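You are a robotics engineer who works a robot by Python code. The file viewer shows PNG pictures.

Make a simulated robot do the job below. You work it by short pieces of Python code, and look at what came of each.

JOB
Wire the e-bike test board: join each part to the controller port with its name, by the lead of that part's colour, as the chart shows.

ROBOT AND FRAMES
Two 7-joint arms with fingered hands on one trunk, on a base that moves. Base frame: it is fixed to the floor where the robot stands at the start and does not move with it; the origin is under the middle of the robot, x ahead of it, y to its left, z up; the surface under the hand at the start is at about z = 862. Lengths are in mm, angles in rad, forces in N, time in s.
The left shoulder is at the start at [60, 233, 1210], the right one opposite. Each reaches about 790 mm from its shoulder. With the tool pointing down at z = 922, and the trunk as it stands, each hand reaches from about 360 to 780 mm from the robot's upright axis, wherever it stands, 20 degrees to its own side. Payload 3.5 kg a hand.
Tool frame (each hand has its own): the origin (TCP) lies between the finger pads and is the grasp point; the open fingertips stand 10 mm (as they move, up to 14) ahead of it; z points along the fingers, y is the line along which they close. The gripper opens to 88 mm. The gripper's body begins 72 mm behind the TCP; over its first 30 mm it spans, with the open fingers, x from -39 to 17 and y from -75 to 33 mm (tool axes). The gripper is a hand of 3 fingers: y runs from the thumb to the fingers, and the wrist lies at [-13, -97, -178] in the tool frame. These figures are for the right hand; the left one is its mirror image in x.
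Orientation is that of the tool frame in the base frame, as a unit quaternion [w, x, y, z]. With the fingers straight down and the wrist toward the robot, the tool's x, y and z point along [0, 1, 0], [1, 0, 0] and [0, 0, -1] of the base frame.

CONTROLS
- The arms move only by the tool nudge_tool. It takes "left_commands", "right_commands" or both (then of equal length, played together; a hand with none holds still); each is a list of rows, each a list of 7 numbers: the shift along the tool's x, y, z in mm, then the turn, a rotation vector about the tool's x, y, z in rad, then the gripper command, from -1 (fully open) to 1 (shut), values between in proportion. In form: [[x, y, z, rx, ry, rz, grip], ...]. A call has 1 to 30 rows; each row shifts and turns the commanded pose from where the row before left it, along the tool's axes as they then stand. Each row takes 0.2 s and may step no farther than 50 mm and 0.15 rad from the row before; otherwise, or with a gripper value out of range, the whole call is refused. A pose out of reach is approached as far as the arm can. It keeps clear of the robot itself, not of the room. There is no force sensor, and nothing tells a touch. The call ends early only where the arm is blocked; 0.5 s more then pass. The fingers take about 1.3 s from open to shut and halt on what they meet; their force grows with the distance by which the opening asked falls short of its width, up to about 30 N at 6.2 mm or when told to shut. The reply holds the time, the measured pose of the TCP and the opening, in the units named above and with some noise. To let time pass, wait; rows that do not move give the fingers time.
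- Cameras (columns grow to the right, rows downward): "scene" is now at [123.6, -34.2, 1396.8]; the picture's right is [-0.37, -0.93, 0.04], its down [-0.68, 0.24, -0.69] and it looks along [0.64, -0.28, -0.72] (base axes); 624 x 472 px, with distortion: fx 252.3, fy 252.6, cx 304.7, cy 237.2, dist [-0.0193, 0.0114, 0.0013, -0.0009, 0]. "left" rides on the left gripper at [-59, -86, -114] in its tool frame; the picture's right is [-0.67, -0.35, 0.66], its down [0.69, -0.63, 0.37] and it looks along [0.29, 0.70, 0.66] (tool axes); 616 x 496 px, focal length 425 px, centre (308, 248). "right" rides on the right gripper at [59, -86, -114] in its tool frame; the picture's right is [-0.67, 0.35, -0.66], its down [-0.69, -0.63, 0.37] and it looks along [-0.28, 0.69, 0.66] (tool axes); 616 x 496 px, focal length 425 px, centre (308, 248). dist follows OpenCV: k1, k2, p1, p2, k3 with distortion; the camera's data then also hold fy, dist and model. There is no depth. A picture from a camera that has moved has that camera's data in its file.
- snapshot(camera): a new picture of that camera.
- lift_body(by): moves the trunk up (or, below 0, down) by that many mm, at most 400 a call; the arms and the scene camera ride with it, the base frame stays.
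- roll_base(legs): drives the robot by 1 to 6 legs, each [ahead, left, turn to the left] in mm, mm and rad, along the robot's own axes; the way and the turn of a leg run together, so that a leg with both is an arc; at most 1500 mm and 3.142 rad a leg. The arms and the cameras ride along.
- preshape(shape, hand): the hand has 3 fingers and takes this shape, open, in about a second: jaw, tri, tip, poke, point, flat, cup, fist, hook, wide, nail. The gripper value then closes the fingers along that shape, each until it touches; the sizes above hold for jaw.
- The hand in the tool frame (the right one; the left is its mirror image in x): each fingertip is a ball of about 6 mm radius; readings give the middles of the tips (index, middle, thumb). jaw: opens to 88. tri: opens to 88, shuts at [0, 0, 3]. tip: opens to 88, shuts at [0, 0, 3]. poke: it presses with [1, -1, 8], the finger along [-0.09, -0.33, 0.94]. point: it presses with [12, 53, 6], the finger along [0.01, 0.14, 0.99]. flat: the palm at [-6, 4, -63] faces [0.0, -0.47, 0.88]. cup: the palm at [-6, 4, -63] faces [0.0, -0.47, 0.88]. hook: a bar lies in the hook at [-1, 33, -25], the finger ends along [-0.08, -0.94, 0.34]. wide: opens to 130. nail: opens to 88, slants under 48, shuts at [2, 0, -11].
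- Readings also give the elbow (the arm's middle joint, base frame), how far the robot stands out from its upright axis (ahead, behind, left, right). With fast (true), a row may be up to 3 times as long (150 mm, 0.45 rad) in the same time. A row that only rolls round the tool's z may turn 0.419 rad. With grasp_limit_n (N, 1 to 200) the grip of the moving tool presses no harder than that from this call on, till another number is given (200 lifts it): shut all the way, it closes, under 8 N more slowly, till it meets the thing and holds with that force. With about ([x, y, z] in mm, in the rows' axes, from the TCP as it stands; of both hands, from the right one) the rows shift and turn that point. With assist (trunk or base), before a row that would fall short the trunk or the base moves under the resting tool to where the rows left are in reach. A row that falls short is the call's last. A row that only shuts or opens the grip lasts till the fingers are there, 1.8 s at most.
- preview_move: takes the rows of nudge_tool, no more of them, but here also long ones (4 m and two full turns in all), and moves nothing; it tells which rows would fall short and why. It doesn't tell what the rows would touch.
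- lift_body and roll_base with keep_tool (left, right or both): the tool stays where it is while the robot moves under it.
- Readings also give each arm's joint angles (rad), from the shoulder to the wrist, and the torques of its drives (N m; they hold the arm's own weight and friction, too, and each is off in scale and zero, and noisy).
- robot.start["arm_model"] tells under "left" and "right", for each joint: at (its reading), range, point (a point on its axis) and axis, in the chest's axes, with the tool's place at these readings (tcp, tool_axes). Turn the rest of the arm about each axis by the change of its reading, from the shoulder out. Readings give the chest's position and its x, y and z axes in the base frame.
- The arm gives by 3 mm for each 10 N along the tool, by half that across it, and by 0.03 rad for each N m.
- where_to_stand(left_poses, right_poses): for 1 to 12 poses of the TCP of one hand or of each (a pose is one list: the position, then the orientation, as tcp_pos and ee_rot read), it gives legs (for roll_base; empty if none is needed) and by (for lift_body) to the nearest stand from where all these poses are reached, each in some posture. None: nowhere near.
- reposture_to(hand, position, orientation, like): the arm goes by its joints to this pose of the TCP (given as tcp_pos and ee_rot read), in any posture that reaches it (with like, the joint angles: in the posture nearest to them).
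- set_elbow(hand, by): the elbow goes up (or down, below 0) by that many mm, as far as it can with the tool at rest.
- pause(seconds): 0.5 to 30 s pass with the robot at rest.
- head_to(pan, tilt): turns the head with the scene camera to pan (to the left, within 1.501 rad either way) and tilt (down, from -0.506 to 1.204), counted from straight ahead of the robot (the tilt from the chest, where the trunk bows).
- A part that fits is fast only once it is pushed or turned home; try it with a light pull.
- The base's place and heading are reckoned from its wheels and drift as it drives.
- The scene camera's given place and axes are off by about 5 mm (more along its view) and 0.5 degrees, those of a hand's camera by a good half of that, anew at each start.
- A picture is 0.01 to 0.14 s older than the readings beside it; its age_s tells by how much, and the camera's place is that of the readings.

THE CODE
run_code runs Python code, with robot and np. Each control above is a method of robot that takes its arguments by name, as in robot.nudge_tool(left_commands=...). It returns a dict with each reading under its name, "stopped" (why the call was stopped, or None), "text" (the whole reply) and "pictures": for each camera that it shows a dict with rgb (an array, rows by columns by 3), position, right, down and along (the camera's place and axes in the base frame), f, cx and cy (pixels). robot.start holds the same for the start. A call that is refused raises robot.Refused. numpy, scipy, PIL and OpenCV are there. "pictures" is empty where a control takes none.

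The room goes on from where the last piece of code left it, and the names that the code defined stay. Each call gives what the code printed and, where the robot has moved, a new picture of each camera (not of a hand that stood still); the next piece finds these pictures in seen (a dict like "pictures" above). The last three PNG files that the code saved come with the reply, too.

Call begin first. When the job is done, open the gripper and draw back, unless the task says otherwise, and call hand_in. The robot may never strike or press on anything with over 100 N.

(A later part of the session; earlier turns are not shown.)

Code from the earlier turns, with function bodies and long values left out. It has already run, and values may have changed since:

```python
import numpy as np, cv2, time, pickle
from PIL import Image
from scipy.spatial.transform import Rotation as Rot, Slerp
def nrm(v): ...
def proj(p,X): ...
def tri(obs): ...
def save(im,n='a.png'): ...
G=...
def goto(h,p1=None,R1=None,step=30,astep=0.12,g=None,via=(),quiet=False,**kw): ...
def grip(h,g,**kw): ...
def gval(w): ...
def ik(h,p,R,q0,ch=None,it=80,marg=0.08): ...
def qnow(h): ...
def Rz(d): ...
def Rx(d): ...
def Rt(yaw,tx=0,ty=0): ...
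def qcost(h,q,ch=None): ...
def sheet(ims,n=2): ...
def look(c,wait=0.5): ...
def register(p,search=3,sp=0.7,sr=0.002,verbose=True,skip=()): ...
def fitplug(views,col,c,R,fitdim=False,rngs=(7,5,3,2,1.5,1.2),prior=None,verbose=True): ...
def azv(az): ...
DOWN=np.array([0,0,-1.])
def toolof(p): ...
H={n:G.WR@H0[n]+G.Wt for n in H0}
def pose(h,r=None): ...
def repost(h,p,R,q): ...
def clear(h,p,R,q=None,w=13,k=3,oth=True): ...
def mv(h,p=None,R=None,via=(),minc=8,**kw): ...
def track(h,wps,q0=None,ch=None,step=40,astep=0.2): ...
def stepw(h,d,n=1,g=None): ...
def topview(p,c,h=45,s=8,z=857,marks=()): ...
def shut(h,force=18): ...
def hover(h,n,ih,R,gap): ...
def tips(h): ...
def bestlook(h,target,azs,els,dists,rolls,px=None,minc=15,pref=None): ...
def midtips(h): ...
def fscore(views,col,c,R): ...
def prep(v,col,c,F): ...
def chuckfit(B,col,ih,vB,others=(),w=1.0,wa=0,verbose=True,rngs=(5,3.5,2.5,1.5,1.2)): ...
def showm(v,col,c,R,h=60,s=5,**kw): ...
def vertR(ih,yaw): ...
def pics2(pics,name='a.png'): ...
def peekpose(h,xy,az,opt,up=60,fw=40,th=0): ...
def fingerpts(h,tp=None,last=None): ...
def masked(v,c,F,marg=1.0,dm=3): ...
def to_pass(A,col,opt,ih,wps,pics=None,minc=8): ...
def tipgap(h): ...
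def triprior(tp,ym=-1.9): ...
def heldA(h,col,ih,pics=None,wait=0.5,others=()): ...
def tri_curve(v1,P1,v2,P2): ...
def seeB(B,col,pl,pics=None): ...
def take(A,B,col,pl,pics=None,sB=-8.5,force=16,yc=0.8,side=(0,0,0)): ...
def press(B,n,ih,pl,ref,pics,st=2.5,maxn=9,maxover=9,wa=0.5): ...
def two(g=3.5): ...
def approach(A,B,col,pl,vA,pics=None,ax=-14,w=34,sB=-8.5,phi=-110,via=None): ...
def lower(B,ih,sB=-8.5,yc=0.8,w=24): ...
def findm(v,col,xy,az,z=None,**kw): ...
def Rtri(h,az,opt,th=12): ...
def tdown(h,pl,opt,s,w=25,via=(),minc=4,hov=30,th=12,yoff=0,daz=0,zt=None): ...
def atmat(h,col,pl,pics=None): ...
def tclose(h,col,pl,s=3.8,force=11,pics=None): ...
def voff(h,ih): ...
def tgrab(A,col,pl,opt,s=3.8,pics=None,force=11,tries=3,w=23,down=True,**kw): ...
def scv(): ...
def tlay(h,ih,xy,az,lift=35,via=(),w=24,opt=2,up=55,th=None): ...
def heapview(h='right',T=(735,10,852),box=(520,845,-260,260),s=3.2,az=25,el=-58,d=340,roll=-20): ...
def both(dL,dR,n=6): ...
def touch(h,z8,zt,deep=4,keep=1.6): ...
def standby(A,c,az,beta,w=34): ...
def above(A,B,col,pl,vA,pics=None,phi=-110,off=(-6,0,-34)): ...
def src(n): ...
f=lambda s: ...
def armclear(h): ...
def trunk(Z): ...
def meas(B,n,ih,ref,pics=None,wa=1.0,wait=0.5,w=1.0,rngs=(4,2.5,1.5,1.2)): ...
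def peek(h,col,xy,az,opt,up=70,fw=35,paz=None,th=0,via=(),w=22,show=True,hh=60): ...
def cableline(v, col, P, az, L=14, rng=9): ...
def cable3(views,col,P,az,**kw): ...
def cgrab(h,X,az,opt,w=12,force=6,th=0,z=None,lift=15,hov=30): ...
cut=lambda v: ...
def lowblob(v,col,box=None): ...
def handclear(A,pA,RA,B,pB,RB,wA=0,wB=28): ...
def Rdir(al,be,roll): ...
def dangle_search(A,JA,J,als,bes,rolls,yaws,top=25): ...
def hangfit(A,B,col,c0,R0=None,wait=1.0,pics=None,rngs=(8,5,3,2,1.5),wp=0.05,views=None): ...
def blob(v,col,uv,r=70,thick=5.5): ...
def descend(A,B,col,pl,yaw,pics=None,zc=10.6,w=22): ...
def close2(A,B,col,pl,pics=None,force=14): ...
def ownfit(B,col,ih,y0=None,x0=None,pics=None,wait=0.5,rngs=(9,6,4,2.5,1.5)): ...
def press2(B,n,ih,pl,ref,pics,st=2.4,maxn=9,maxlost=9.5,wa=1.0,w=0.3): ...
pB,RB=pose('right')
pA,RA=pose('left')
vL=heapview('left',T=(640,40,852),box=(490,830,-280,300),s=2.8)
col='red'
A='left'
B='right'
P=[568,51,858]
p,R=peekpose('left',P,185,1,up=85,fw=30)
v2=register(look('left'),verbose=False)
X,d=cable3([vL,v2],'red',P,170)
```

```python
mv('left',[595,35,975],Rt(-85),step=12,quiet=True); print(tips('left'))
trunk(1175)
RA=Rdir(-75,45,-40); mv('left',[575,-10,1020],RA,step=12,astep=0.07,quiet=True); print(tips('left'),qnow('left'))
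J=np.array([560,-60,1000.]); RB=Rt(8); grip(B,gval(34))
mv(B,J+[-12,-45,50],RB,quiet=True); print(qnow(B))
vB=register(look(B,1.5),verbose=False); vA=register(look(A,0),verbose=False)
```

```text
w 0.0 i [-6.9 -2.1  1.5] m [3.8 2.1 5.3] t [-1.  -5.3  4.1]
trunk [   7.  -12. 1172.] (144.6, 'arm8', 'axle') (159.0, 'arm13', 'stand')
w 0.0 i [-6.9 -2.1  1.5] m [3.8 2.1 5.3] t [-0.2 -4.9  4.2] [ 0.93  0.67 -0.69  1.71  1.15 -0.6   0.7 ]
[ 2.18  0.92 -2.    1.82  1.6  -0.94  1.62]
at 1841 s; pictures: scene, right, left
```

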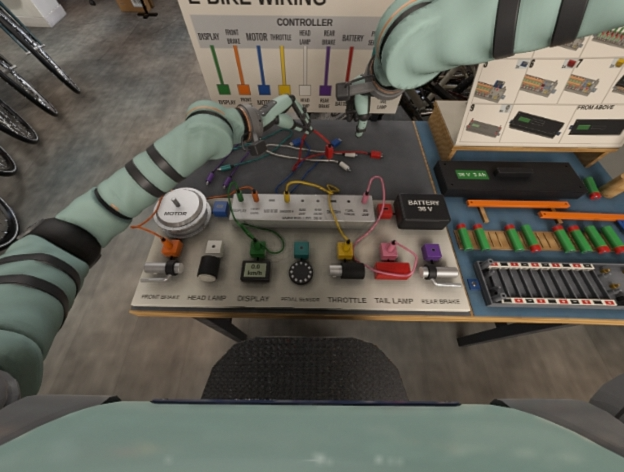

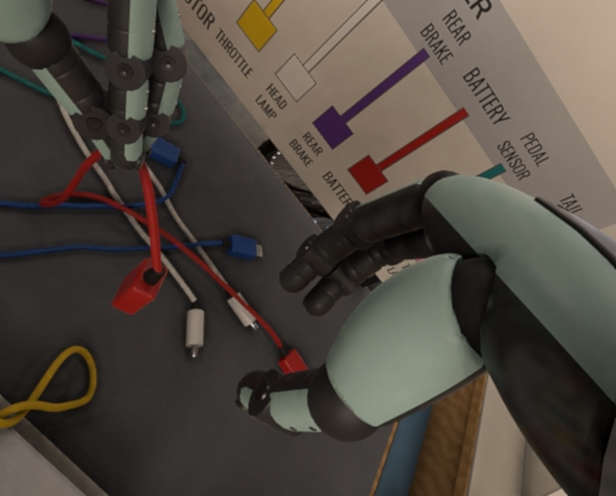

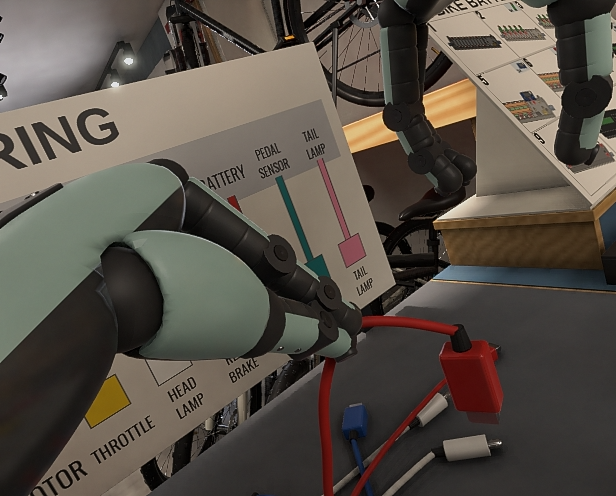

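```python
code='''
def usbframe(az): x=azv(az); return np.c_[x,np.cross(DOWN,x),DOWN]
def wideaz(R): return (np.degrees(np.arctan2(R[1,0],R[0,0])))%180
def hangusb(A,B,col,c0,pics=None,wait=0.5):
    vB=register(look(B,wait),verbose=False); vA=register(look(A,0),verbose=False); tb=toolof(vB); F=[fingerpts(B,tb),fingerpts(A,toolof(vA))]
    V=[prep(x,col,c0,F) for x in(vB,vA)]; best=[]
    for az in range(0,180,30):
        q=fitplug(V,col,c0,usbframe(az),prior=lambda c,R:np.r_[(c-c0)*0.05,(R[:,2]-DOWN)*6],verbose=False,rngs=(8,5,3,2,1.5)); best.append((fscore(V,col,*q),q))
    best.sort(key=lambda b:-b[0]); print([(round(s),round(wideaz(q[1]))) for s,q in best]); q=best[0][1]; ih=(tb[1].T@(q[0]-tb[0]),tb[1].T@q[1])
    print('   at',q[0].round(1),q[1][:,2].round(2).tolist(),'wide az %.0f'%wideaz(q[1]),'sc',[round(fscore([x],col,*q)) for x in V]); G.V=V
    if pics is not None: pics+=[showm(x,col,*q,h=55,s=4) for x in V]
    return ih,q
'''
open('lib77.py','w').write(code); exec(code)
pics=[]
J,e1=tri([(vA,np.array([458,330.])),(vB,np.array([158,270.]))]); print(J,e1)
ihB,pl=hangusb(A,B,col,J-[0,0,23],pics)
print('stub az',np.degrees(np.arctan2(*(pose(A)[0]-J)[1::-1])))
pics2(pics); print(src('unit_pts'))
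```

```text
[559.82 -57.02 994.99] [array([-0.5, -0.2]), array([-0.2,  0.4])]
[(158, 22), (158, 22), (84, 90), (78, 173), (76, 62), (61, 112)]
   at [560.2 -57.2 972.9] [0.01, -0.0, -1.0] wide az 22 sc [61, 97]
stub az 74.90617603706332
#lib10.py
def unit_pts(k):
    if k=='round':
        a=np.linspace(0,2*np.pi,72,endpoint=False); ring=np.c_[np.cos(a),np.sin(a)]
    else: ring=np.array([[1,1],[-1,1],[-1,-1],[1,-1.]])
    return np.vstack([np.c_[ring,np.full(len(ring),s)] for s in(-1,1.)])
at 1842 s; pictures: scene, a.png
```

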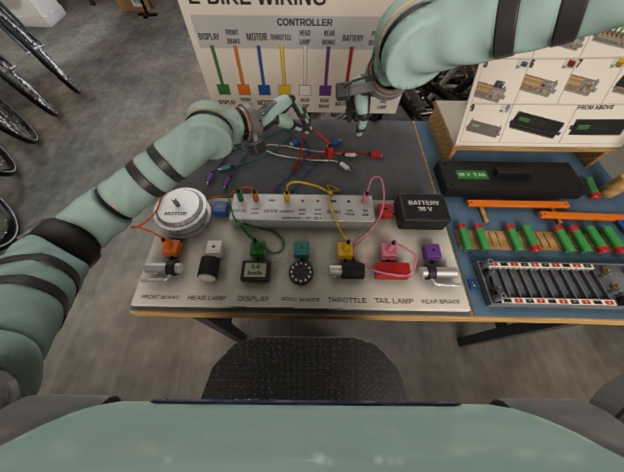

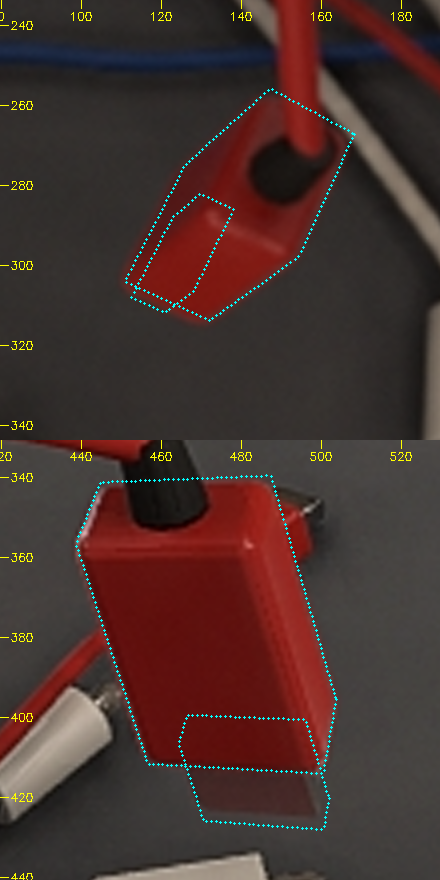

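```python
pics=[]
pA,RA=pose(A); ax=nrm(pl[0]+[0,0,23]-pA); Q=Rot.from_rotvec(ax*np.radians(25)).as_matrix()
mv(A,pA,Q@RA,step=8,astep=0.06,quiet=True); print(qnow(A),tips(A))
vB=register(look(B,1.5),verbose=False); vA=register(look(A,0),verbose=False)
c0=pl[0]; X,e1=tri([(v,blob(v,col,proj(v,c0),r=45)) for v in(vA,vB)]); print(X,e1)
ihB,pl=hangusb(A,B,col,X,pics)
print('stub az',np.degrees(np.arctan2(*(pose(A)[0]-pl[0])[1::-1])))
pics2(pics)
```

```text
[ 0.8   0.56 -0.56  1.56  2.02 -0.47 -0.66] w 0.0 i [-6.9 -2.1  1.5] m [3.8 2.1 5.3] t [-0.3 -3.7  4.2]
[543.46 -51.06 972.26] [array([ 4.7, -0.1]), array([ 1.7, -3. ])]
[(230, 22), (229, 22), (135, 87), (135, 43), (119, 161), (89, 107)]
   at [544.5 -50.5 973.9] [-0.01, 0.01, -1.0] wide az 22 sc [87, 143]
stub az 54.808837486559376
at 1846 s; pictures: scene, left, a.png
```

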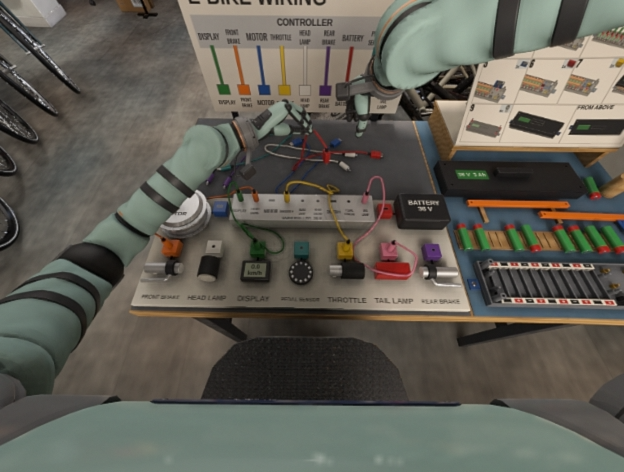

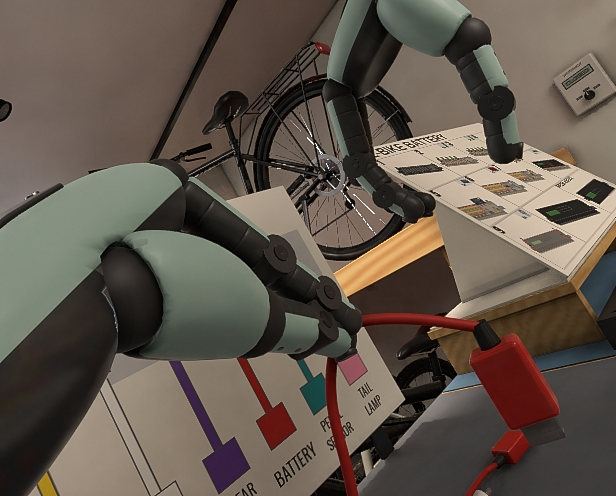

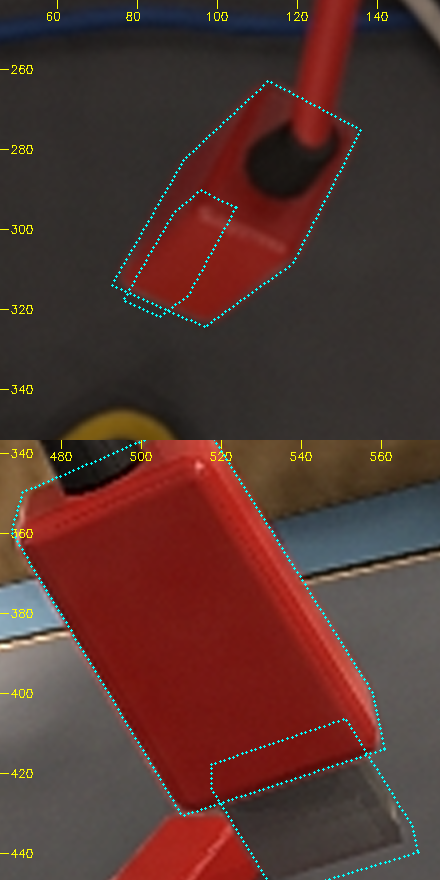

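```python
pics=[]
pA,RA=pose(A); c=pl[0]; ax=nrm(c+[0,0,23]-pA); Q=Rz(42)@Rot.from_rotvec(ax*np.radians(10)).as_matrix()
pn=np.array([550,-60,c[2]])+Rz(42)@(pA-c); Rn=Q@RA
for yaw in(-35,-25,-15): print(yaw,handclear(A,pn,Rn,B,np.array([550,-60,c[2]+10]),Rt(yaw)),handclear(A,pn,Rn,B,np.array([550,-60,c[2]+40]),Rt(yaw)))
t=track(A,[(pn,Rn)]); print(None if t is None else (t[-1],clear(A,pn,Rn,t[-1])))
```

```text
-35 (np.float64(4.387836294194038), 'mmcp', 'lens') (np.float64(15.608023244440147), 'ipip', 'tmcp')
-25 (np.float64(1.545714311576674), 'mmcp', 'lens') (np.float64(18.222087115784262), 'ipip', 'thenar')
-15 (np.float64(3.432696217293195), 'imcp', 'lens') (np.float64(21.27765631259939), 'ipip', 'thenar')
(array([ 1.1 ,  0.74, -1.32,  1.95,  2.05,  1.24, -1.51]), [(40.0, 'wrist', 'rel_s_green'), (40.1, 'arm13', 'rel_s_green'), (53.1, 'arm12', 'rel_s_green')])
at 1846 s; pictures: none, as the robot has not moved
```

```python
pA,RA=pose(A); c=pl[0]; ax=nrm(c+[0,0,23]-pA); out=[]; C=np.array([540,-70,c[2]+10])
for phi in(-60,-45,-30,-15,0,15,30):
  for rho in(-10,0,15):
    for tilt in(-15,0,15):
      Q=Rz(phi)@Rot.from_rotvec(nrm(np.cross(ax,DOWN))*np.radians(tilt)).as_matrix()@Rot.from_rotvec(ax*np.radians(rho)).as_matrix()
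      Rn=Q@RA; pn=C+[0,0,23]+Rz(phi)@Rot.from_rotvec(nrm(np.cross(ax,DOWN))*np.radians(tilt)).as_matrix()@(pA-c-[0,0,23]); t=None
      for yaw in(22+phi-90+10,22+phi+90+10):
        if not -50<yaw<95: continue
        cl=min(handclear(A,pn,Rn,B,C+[0,0,10+d],Rt(yaw)) for d in(0,25))
        if cl[0]<6: continue
        t=t or track(A,[(pn,Rn)])
        if t: out.append((round(qcost(A,t[-1]),2),round(cl[0],1),phi,rho,tilt,yaw,cl[1:],clear(A,pn,Rn,t[-1],k=1,oth=False)[0][0]))
for o_ in sorted(out,key=lambda o:o[0]*10-min(o[1],20))[:20]: print(o_)
```

```text
(np.float64(0.04), np.float64(16.0), 15, -10, -15, -43, ('palm', 'cam'), 58.6)
(np.float64(0.39), np.float64(18.7), 30, 0, -15, -28, ('imcp', 'lens'), 36.6)
(np.float64(0.26), np.float64(16.0), 30, -10, -15, -28, ('palm', 'cam'), 65.3)
(np.float64(0.72), np.float64(21.8), -30, -10, 0, 92, ('itip', 'mdip'), 67.7)
(np.float64(0.08), np.float64(6.2), -30, -10, 15, 92, ('ipip', 'palm'), 81.2)
(np.float64(1.47), np.float64(20.4), -30, 0, 0, 92, ('idip', 'mpip'), 60.2)
(np.float64(1.41), np.float64(18.7), 15, 0, -15, -43, ('imcp', 'lens'), 34.2)
(np.float64(1.59), np.float64(26.2), -30, -10, -15, 92, ('itip', 'mpip'), 57.1)
(np.float64(0.64), np.float64(7.8), -30, 0, 15, 92, ('ipip', 'mmcp'), 71.9)
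(np.float64(2.63), np.float64(25.2), 15, 15, -15, -43, ('idip', 'thenar'), -39.3)
(np.float64(2.91), np.float64(25.3), -30, 0, -15, 92, ('itip', 'mpip'), 42.1)
(np.float64(1.84), np.float64(6.2), -45, -10, 15, 77, ('ipip', 'palm'), 111.5)
(np.float64(3.42), np.float64(25.2), 30, 15, -15, -28, ('idip', 'thenar'), -24.6)
(np.float64(2.38), np.float64(7.8), -30, 15, 15, 92, ('idip', 'mmcp'), 72.4)
at 1846 s; pictures: none, as the robot has not moved
```

```python
pics=[]
phi,rho,tilt=30,-4,-15
T_=Rz(phi)@Rot.from_rotvec(nrm(np.cross(ax,DOWN))*np.radians(tilt)).as_matrix(); Rn=T_@Rot.from_rotvec(ax*np.radians(rho)).as_matrix()@RA; pn=C+[0,0,23]+T_@(pA-c-[0,0,23])
mv(A,pn,Rn,step=10,astep=0.06,quiet=True); print(qnow(A),tips(A),armclear(A))
mv(B,C+[-5,-28,62],Rt(-25),step=15,quiet=True); print(qnow(B))
vB=register(look(B,1.5),verbose=False); vA=register(look(A,0),verbose=False)
X,e1=tri([(v,blob(v,col,proj(v,C),r=60)) for v in(vA,vB)]); print(X,e1)
ihB,pl=hangusb(A,B,col,X,pics)
print('stub az',np.degrees(np.arctan2(*(pose(A)[0]-pl[0])[1::-1])))
pics2(pics)
```

```text
[ 1.08  0.79 -1.27  1.95  2.2   1.03 -1.12] w 0.0 i [-6.9 -2.1  1.5] m [3.8 2.1 5.3] t [-0.3 -3.7  4.2] (50.2, 'arm13', 'rel_s_green')
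[ 2.32  0.7  -2.13  1.78  1.86 -1.26  2.29]
[538.09 -64.29 979.09] [array([-2. ,  0.6]), array([1.4, 1. ])]
[(149, 13), (149, 13), (133, 117), (129, 79), (109, 118), (99, 62)]
   at [542.  -66.6 978.7] [-0.02, 0.01, -1.0] wide az 13 sc [35, 114]
stub az 85.70854182172457
at 1853 s; pictures: scene, right, left, a.png
```

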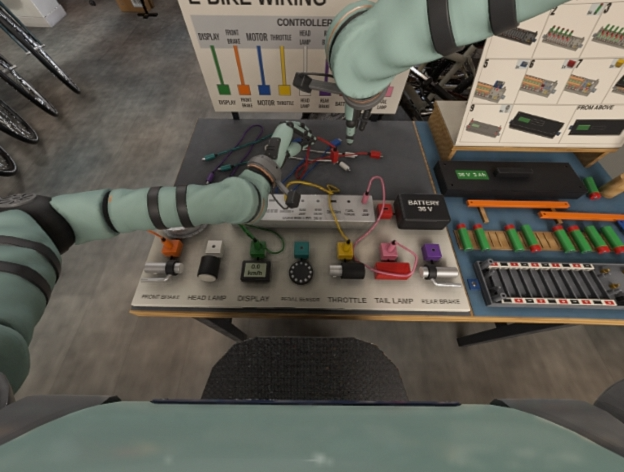

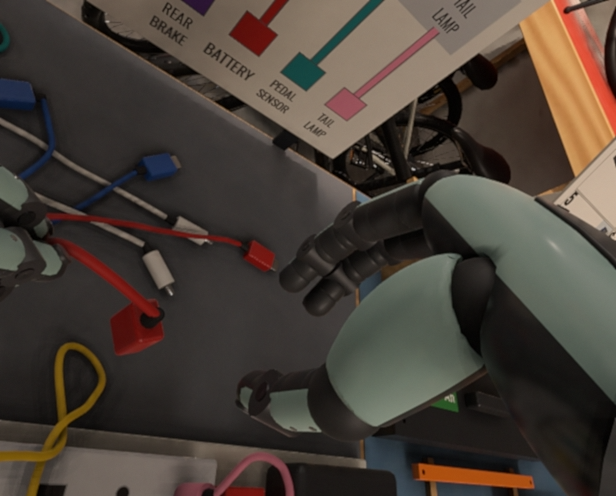

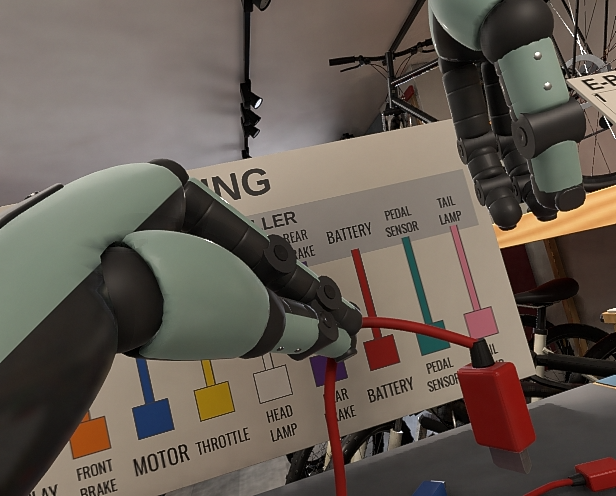

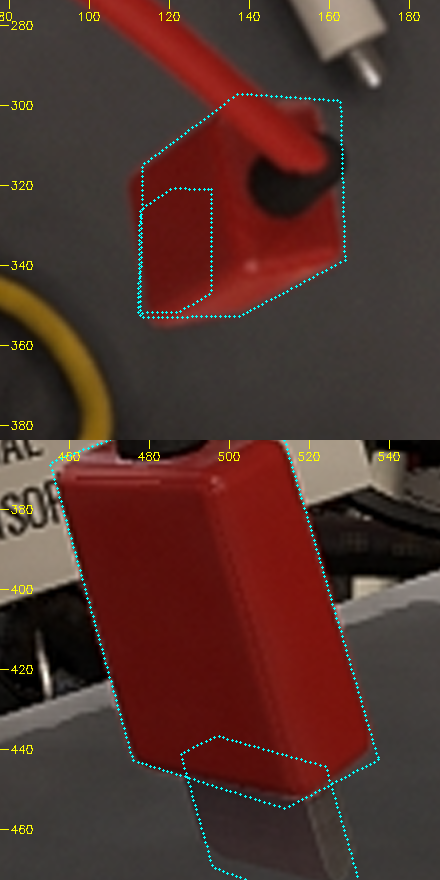

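```python
pA,RA=pose(A); c=pl[0]
for yaw in(-55,-45,-35): 
    t=track(B,[(c+[0,0,10],Rt(yaw))]); print(yaw,min(handclear(A,pA,RA,B,c+[0,0,10+d],Rt(yaw)) for d in(0,25)),None if t is None else t[-1].round(2))
print(qnow(A), armclear(A))
```

```text
-55 (np.float64(11.135742569003654), 'idip', 'thenar') [ 2.15  0.41 -2.09  1.43  2.17 -1.58  2.75]
-45 (np.float64(6.420926819578241), 'imcp', 'lens') [ 2.17  0.45 -2.1   1.52  2.03 -1.46  2.63]
-35 (np.float64(6.190974279386008), 'imcp', 'lens') [ 2.15  0.52 -2.07  1.6   1.88 -1.39  2.52]
[ 1.08  0.79 -1.27  1.95  2.2   1.03 -1.12] (50.1, 'arm13', 'rel_s_green')
at 1853 s; pictures: none, as the robot has not moved
```

```python
pics=[]
best=[]
for phi in(0,-8,-16,-24):
    pn=c+Rz(phi)@(pA-c); Rn=Rz(phi)@RA; t=track(A,[(pn,Rn)]); cl=min(handclear(A,pn,Rn,B,c+[0,0,10+d],Rt(-45)) for d in(0,25)); print(phi,cl,None if t is None else clear(A,pn,Rn,t[-1],k=1,oth=False))
code='''
def descend2(A,B,col,pl,yaw,pics=None,zc=10.6,w=22,minc=3):
    RB=Rt(yaw); pB=pl[0]-RB@[0,0.8,zc]; c=min(handclear(A,*pose(A),B,pB+[0,0,d],RB) for d in(0,20)); print('hand clearance',c,'stub dir in B',(RB.T@nrm(np.r_[(pose(A)[0]-pl[0])[:2],0])).round(2))
    if c[0]<minc: raise RuntimeError('too close')
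    mv(B,pB+[0,0,26],RB,step=10,minc=minc,quiet=True); t,R=pose(B); ih=(R.T@(pl[0]-t),R.T@pl[1])
    ih,pl=ownfit(B,col,ih,pics=pics,wait=1.0); d=ih[0]-[0,0.8,zc]
    if np.abs(d[:2]).max()>9 or abs(d[2]-26)>9: raise RuntimeError('far off')
    stepw(B,pose(B)[1]@d,5); grip(B,gval(w)); ih=(np.array([0,0.8,zc]),ih[1])
    for k in range(3):
        ih,pl=ownfit(B,col,ih,pics=pics); d=ih[0]-[0,0.8,zc]
        if np.abs(d).max()<1.2 or np.abs(d).max()>7 or k==2: break
        stepw(B,pose(B)[1]@d*0.8,2); ih=(ih[0]-d*0.8,ih[1])
    vA=look(A,0); uv=proj(vA,pl[0]).round().astype(int); x0=int(np.clip(uv[0]-82,0,616-165)); y0=int(np.clip(uv[1]-100,0,496-165))
    if pics is not None: pics.append(cv2.resize(np.clip(vA['rgb'][y0:y0+165,x0:x0+165]*1.4,0,255).astype(np.uint8),None,fx=2,fy=2,interpolation=cv2.INTER_CUBIC))
    return ih,pl
'''
open('lib78.py','w').write(code); exec(code)
```

```text
0 (np.float64(6.420926819578241), 'imcp', 'lens') [(49.2, 'wrist', 'rel_s_green')]
-8 (np.float64(5.346639091138158), 'imcp', 'lens') [(50.8, 'flange', 'rel_c_orange')]
-16 (np.float64(10.910530679981498), 'imcp', 'lens') [(44.7, 'wrist', 'rel_c_green')]
-24 (np.float64(18.67972629676313), 'palm', 'cam') [(16.1, 'arm8', 'rel_s_orange')]
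at 1853 s; pictures: none, as the robot has not moved
```

```python
pics=[]
mv(B,pose(B)[0]+[0,0,30],pose(B)[1],quiet=True)
pn=c+Rz(-20)@(pA-c)+[0,0,30]; Rn=Rz(-20)@RA; mv(A,pn,Rn,step=8,astep=0.05,quiet=True); print(armclear(A),tips(A))
C=c+[0,0,30]; vB=register(look(B,1.5),verbose=False); vA=register(look(A,0),verbose=False)
X,e1=tri([(v,blob(v,col,proj(v,C),r=45)) for v in(vA,vB)]); ihB,pl=hangusb(A,B,col,X,None)
ihB,pl=descend2(A,B,col,pl,-45,pics,zc=9.5,w=26); print(wideaz(pl[1]))
save(sheet(pics,5),'a.png')
```

```text
(70.5, 'arm13', 'rel_c_green') w 0.0 i [-6.9 -2.1  1.5] m [3.8 2.1 5.3] t [-0.3 -3.7  4.2]
[(138, 27), (134, 169), (133, 168), (129, 55), (121, 100), (90, 109)]
   at [ 540.7  -65.9 1007.2] [0.1, -0.11, -0.99] wide az 27 sc [11, 127]
hand clearance (np.float64(15.94499736027921), 'palm', 'cam') stub dir in B [ 0.95 -0.32  0.  ]
   own [ 5.4 -3.6 34. ] [0.0, -0.03, 1.0] sc 91
   own [ 1.3 -2.1  3.6] [0.04, -0.04, 1.0] sc 61
   own [0.2 0.4 6.9] [0.04, -0.03, 1.0] sc 60
   own [0.9 1.2 8.9] [0.02, -0.02, 1.0] sc 44
13.809053668670172
at 1868 s; pictures: scene, right, left, a.png
```

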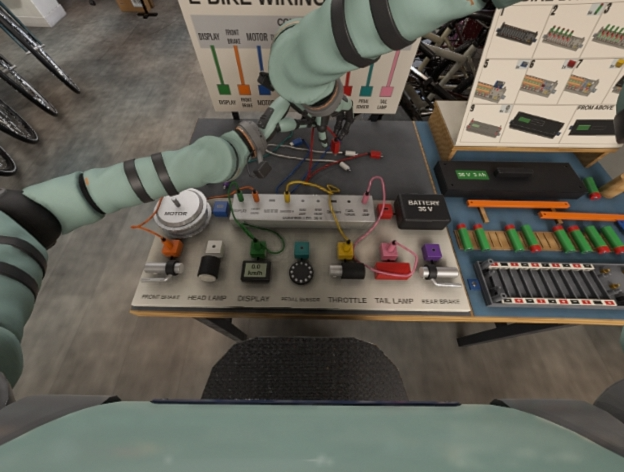

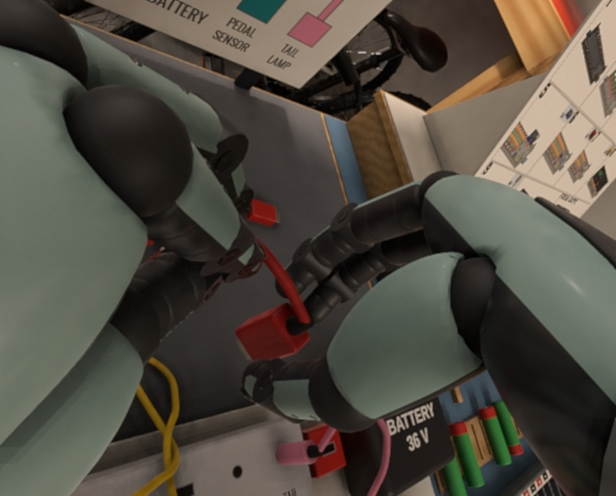

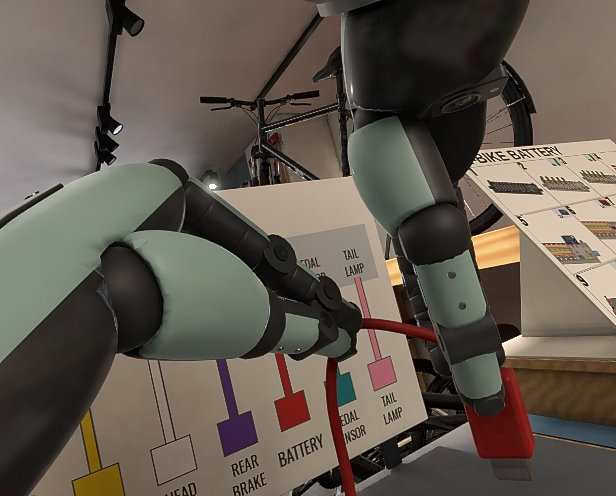

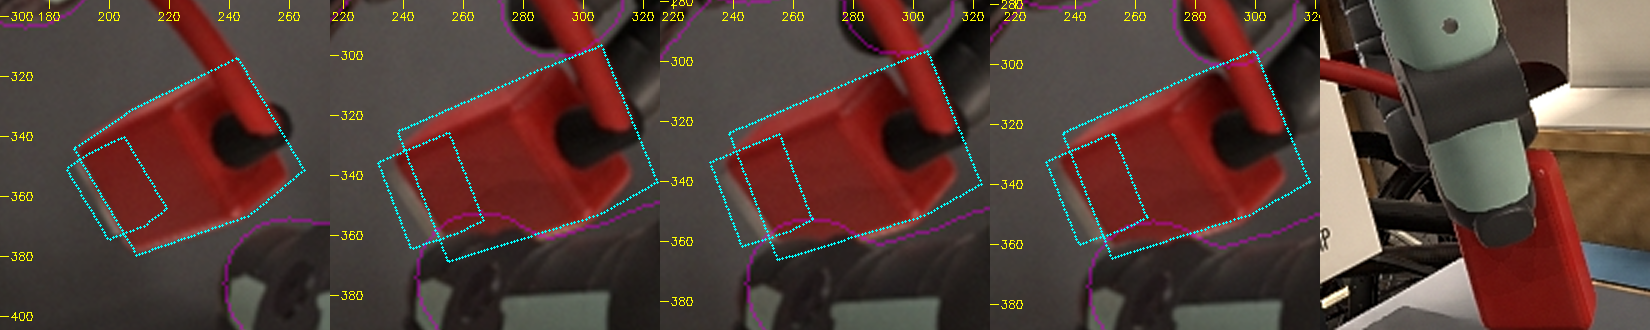

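```python
pics=[]
shut(B,6); print(tips(B)); shut(B,18); print(tips(B),tipgap(B))
t,R=pose(B); ih0=(np.array([0,0,10.]),np.eye(3))
vB=look(B); ihB,pl,V=chuckfit(B,col,ih0,vB,wa=0.2); pics.append(showm(V[0],col,*pl,h=55,s=4)); print(ihB[1].round(2))
vA=look(A,0); pics.append(showm(prep(vA,col,pl[0],[]),col,*pl,h=55,s=4))
save(sheet(pics,2),'a.png')
```

```text
width 0.1 [[6.6, 1.3, 2.6], [-6.7, 7.0, 4.7], [0.2, -6.6, 2.8]]
w 0.1 i [6.6 1.3 2.6] m [-6.7  7.   4.7] t [ 0.2 -6.6  2.8]
width 0.1 [[8.6, -2.1, 1.9], [-8.5, 6.9, 4.2], [0.5, -5.4, 2.8]]
w 0.1 i [ 8.6 -2.1  1.9] m [-8.5  6.9  4.2] t [ 0.5 -5.4  2.8] (np.float64(7.800000000000001), np.float64(-1.5))
red c [ 540.12  -60.72 1014.66] axis [-0.005, 0.001, -1.0] az 168.8 n [(0, 153)] mad -1.00 
   in B [ 0.    1.43 10.01] [0.0, -0.004, 1.0] w 0.1
[[ 1.  0.  0.]
 [-0.  1. -0.]
 [-0.  0.  1.]]
at 1872 s; pictures: scene, right, a.png
```

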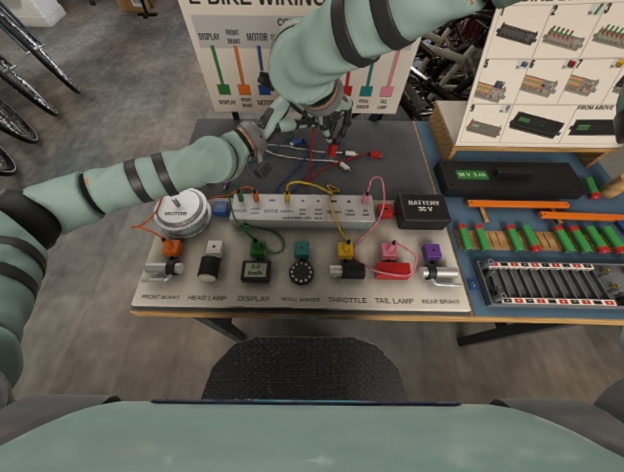

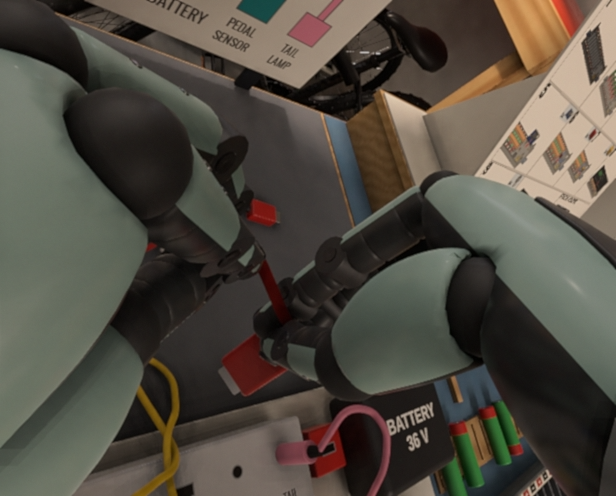

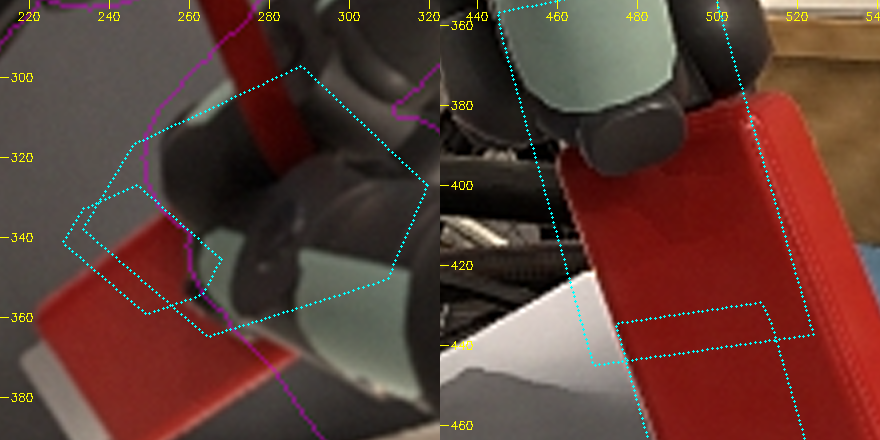

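```python
pics=[]
grip(B,gval(26)); t,R=pose(B); C=t+R@[0,0,18]
vB=register(look(B,2.0),verbose=False); vA=register(look(A,0),verbose=False)
X,e1=tri([(v,blob(v,col,proj(v,C),r=40)) for v in(vA,vB)]); print(X,e1,R.T@(X-t))
ihB,pl=hangusb(A,B,col,X,pics); print(ihB[0])
# size check from the two views
V=G.V; fitplug(V,col,*pl,fitdim=True,rngs=(4,2.5,1.5)); fitplug(V[1:],col,*pl,fitdim=True,rngs=(4,2.5,1.5),prior=lambda c,R:(c-pl[0])*0.5)
pics2(pics)
```

```text
[543.41 -64.37 995.85] [array([ 0.5, -0.4]), array([-0.5, -0.2])] [-2.09  8.22 29.16]
[(211, 107), (111, 106), (103, 48), (83, 163), (81, 159), (46, 36)]
   at [ 543.3  -64.2 1003. ] [0.01, -0.0, -1.0] wide az 107 sc [106, 105]
[-0.33  5.49 21.64]
red c [ 543.77  -64.71 1002.5 ] axis [0.003, 0.007, -1.0] az 66.0 n [(120, 136), (136, 183)] mad 0.20 [ 8.65  5.3  13.4 ]
red c [ 543.21  -64.06 1002.57] axis [-0.003, -0.007, -1.0] az -113.8 n [(137, 181)] mad 0.17 [ 8.55  5.35 13.03]
at 1876 s; pictures: scene, right, a.png
```

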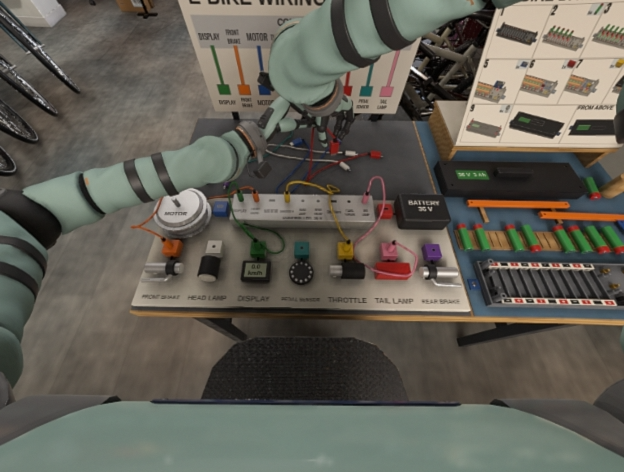

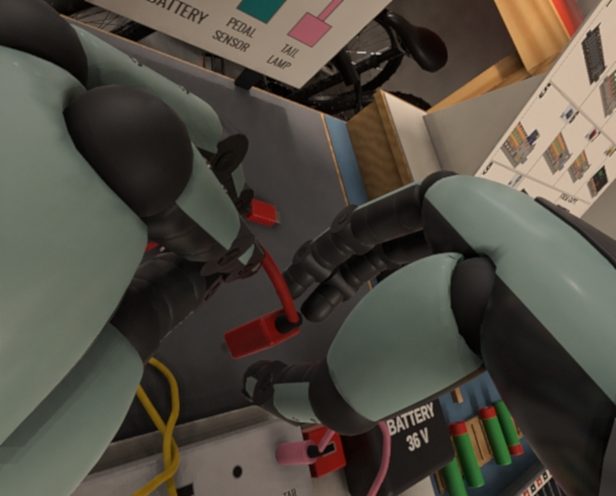

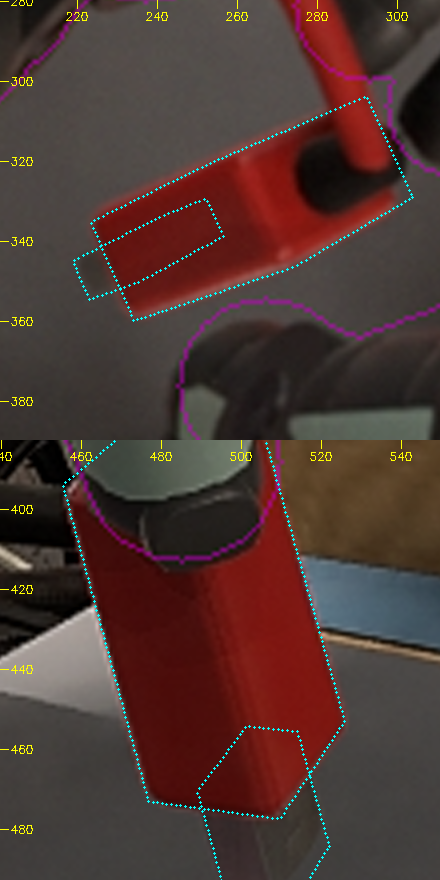

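```python
pics=[]
for yaw in(-10,0,10): print(yaw,min(handclear(A,*pose(A),B,pl[0]+[0,0,9.5+d],Rt(yaw)) for d in(0,20)))
yaw=0; RB=Rt(yaw); pB=pl[0]-RB@[0,0.3,9.5]
mv(B,pB+[0,0,19],RB,via=[(pose(B)[0]+[0,0,6],None)],step=8,astep=0.08,minc=2,quiet=True)
ihB,pl=hangfit(A,B,col,*pl,pics=pics); print(wideaz(pl[1]))
stepw(B,pose(B)[1]@(ihB[0]-[0,0.3,9.5]),4)
ihB,pl=hangfit(A,B,col,*pl,pics=pics,wp=0.2,rngs=(6,4,2.5,1.5),wait=0.5); print(wideaz(pl[1]))
pics2(pics)
```

```text
-10 (np.float64(22.459977946679178), 'itip', 'idip')
0 (np.float64(17.60664917693113), 'itip', 'ipip')
10 (np.float64(12.478555818079087), 'itip', 'ipip')
   at [ 543.4  -64.8 1002.7] [-0.06, 0.07, -1.0] in B [ 1.8  0.3 29. ] [0.07, -0.06, 1.0] sc [9, 108]
107.21117452935638
   at [ 542.5  -63.7 1003.5] [0.06, -0.08, -0.99] in B [ 1.4 -1.6  9.7] [-0.08, 0.07, 0.99] sc [48, 110]
107.63119739975701
at 1881 s; pictures: scene, right, a.png
```

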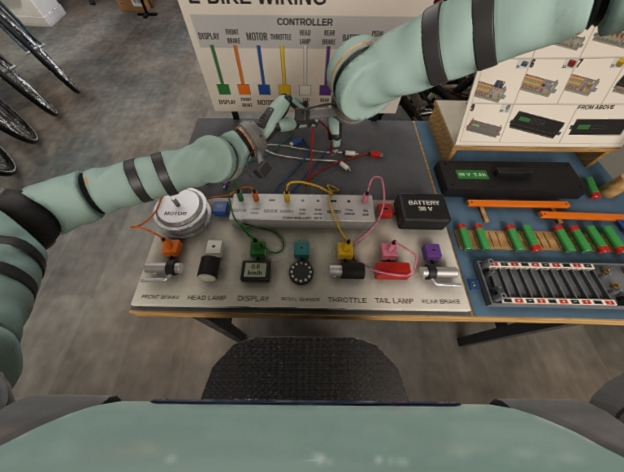

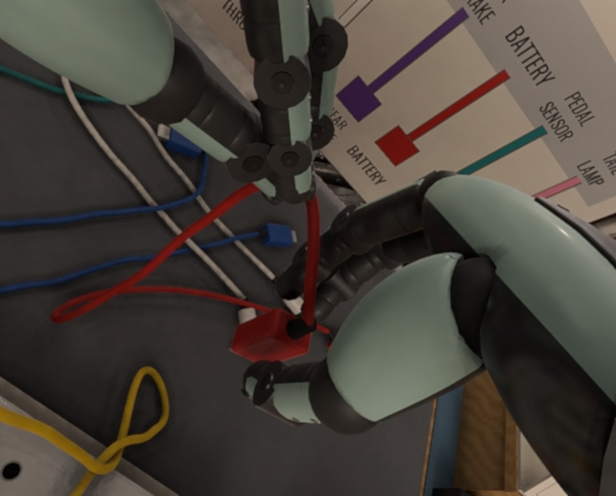

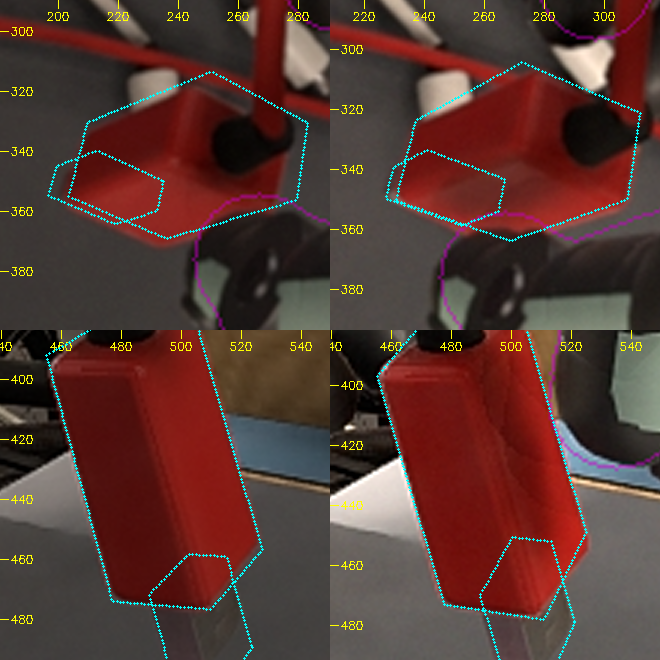

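```python
pics=[]
stepw(B,pose(B)[1]@[0.7,-1.2,1.5],2)
shut(B,6); print(tips(B)); shut(B,17); print(tips(B),tipgap(B))
t,R=pose(B); c0=t+R@[0,0,9.5]
vB=look(B); vA=look(A,0); ihB,pl,V=chuckfit(B,col,(np.array([0,0,9.5]),np.eye(3)),vB,wa=0.2); pics.append(showm(V[0],col,*pl,h=55,s=4)); print(ihB[1].round(2))
pics.append(showm(prep(vA,col,pl[0],[]),col,*pl,h=55,s=4))
save(sheet(pics,2),'a.png')
```

```text
width 7.8 [[7.5, 7.6, 2.9], [-6.8, 9.7, 2.7], [0.5, -12.2, 2.5]]
w 7.8 i [7.5 7.6 2.9] m [-6.8  9.7  2.7] t [  0.5 -12.2   2.5]
width 5.7 [[8.1, 7.1, 3.9], [-8.8, 9.0, 2.9], [-0.3, -10.2, 2.0]]
w 5.7 i [8.1 7.1 3.9] m [-8.8  9.   2.9] t [ -0.3 -10.2   2. ] (np.float64(18.25), np.float64(-1.0749999999999993))
red c [543.24 -66.02 995.64] axis [0.011, -0.142, -0.99] az -85.6 n [(17, 145)] mad 0.08 
   in B [-2.05  1.28 13.79] [-0.143, 0.014, 0.99] w 5.7
[[ 0.98  0.16 -0.14]
 [-0.16  0.99  0.01]
 [ 0.14  0.01  0.99]]
at 1886 s; pictures: scene, right, a.png
```

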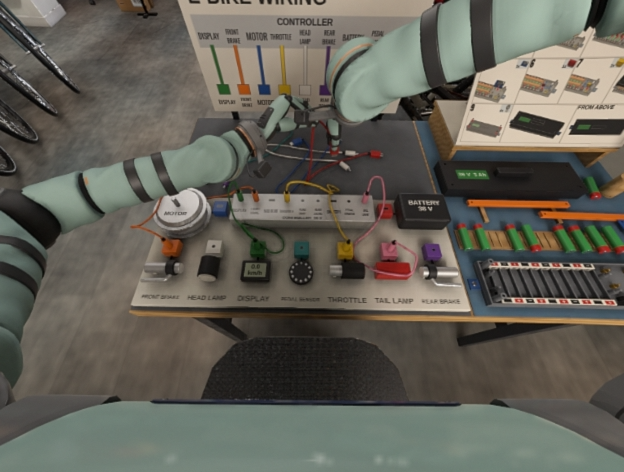

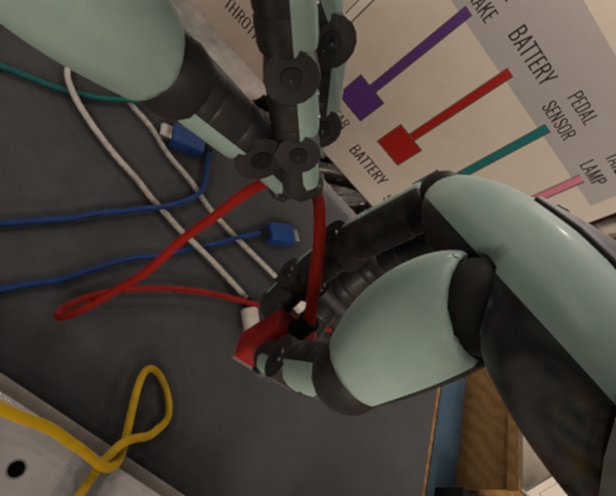

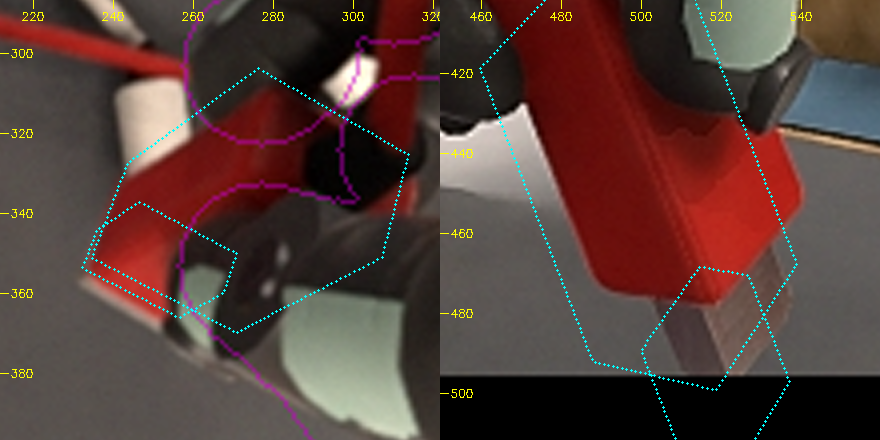

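```python
pics=[]
grip(A,gval(20)); pA,RA=pose(A); goto(A,pA-RA[:,2]*40+[0,15,5],RA,step=10,quiet=True); print(tips(B))
pA,RA=pose(A); mv(A,pA+[-10,130,90],RA,quiet=True); print(qnow(A))
def unflip(h,p=None,R=None):
    m=1 if h=='left' else -1
    p=np.array([480,200*m,1130.]) if p is None else np.array(p,float); R=Rt(-35*m,-15) if R is None else R
    if qnow(h)[5]>0 or qnow(h)[4]<0.3:
        q,ok=ik(h,p,R,np.array([1.3,1.4,-0.9,2.1,1.7,-1.0,0.6])); repost(h,p,R,q)
unflip(A)
n='c_red'; ihB=(np.array([0,-1.5,9.5]),Rx(6)); R=vertR(ihB,0)
mv(B,hover(B,n,ihB,R,40)+[0,-15,0],R,step=12,astep=0.07,quiet=True); print(tips(B),qnow(B))
ref=bestlook(A,H[n]+[0,0,15],[-95,-85,-100],[-32,-36],[250,270],[40,25],minc=15)
vB=register(look(B,0))
```

```text
w 5.7 i [8.1 7.1 3.9] m [-8.8  9.   2.9] t [ -0.3 -10.2   2. ]
[ 0.73  1.21 -0.44  1.93  2.27 -0.23 -0.26]
w 5.7 i [8.1 7.1 3.9] m [-8.8  9.   2.9] t [ -0.3 -10.2   2. ] [ 2.15  0.78 -2.12  2.13  1.19 -1.18  2.46]
view (-95, -32, 250, 40) [ 1.17  0.6  -0.79  1.18  2.38 -1.34 -0.7 ]
left reg 4 rms 0.10 d [-0.22  0.56 -0.02] [-2.06 -0.68  1.33]
right reg 3 rms 0.22 d [ 1.75 -1.13 -0.57] [ 2.92  0.58 -1.02]
at 1896 s; pictures: scene, right, left
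```

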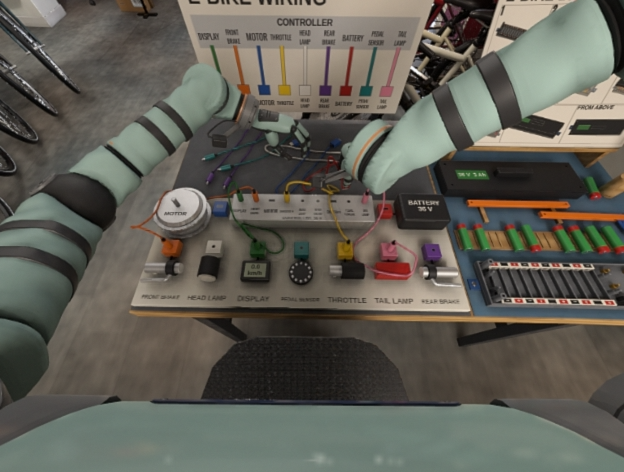

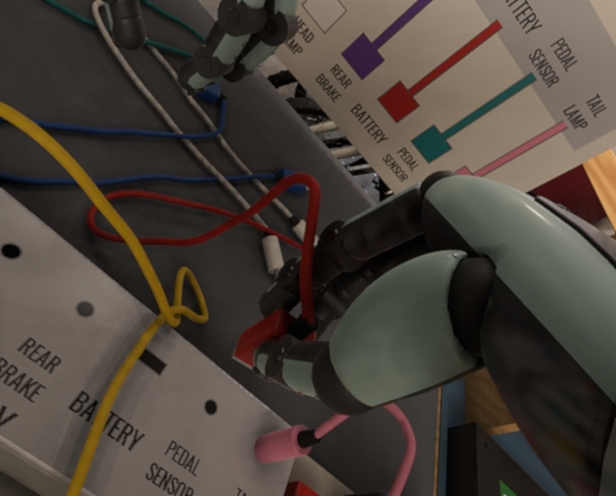

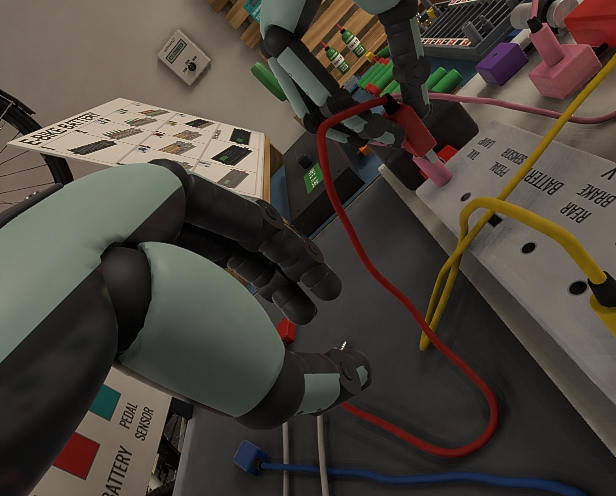

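```python
pics=[]
ihB,pl,e=meas(B,n,ihB,ref,pics,wa=0.1,w=0.2,rngs=(6,4,2.5,1.5,1.2)); print(ihB[1].round(2))
pics.append(topview(vB,H[n],20,8,H[n][2],[])); pics.append(topview(ref,H[n],20,8,H[n][2],[]))
save(sheet(pics,4),'a.png'); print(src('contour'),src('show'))
X,d=cable3([vB,ref],'yellow',[470,-62,915],190,rng=14)
```

```text
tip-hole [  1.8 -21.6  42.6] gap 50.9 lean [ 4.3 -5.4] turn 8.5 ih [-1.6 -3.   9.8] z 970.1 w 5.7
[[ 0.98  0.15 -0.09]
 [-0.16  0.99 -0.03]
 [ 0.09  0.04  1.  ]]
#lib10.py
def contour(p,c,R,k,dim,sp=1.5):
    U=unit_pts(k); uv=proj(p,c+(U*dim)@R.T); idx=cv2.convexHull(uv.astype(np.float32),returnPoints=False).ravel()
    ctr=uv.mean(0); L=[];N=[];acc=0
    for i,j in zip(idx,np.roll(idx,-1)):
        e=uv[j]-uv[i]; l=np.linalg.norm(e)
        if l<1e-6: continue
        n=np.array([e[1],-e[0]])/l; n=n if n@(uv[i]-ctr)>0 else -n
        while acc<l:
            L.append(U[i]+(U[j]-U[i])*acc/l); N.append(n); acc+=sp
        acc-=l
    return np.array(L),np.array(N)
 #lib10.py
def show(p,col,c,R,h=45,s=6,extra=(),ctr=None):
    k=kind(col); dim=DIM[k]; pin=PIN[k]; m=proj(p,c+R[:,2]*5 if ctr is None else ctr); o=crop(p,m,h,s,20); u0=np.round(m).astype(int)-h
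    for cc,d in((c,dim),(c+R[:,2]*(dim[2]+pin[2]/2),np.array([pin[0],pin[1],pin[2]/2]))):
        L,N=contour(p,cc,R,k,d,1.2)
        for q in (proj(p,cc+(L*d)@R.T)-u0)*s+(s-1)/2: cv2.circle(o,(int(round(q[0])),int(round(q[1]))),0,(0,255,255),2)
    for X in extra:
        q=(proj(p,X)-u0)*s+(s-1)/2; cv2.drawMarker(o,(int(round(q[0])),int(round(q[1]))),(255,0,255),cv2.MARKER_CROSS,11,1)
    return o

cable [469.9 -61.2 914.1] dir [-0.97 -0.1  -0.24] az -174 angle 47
at 1897 s; pictures: scene, a.png
```

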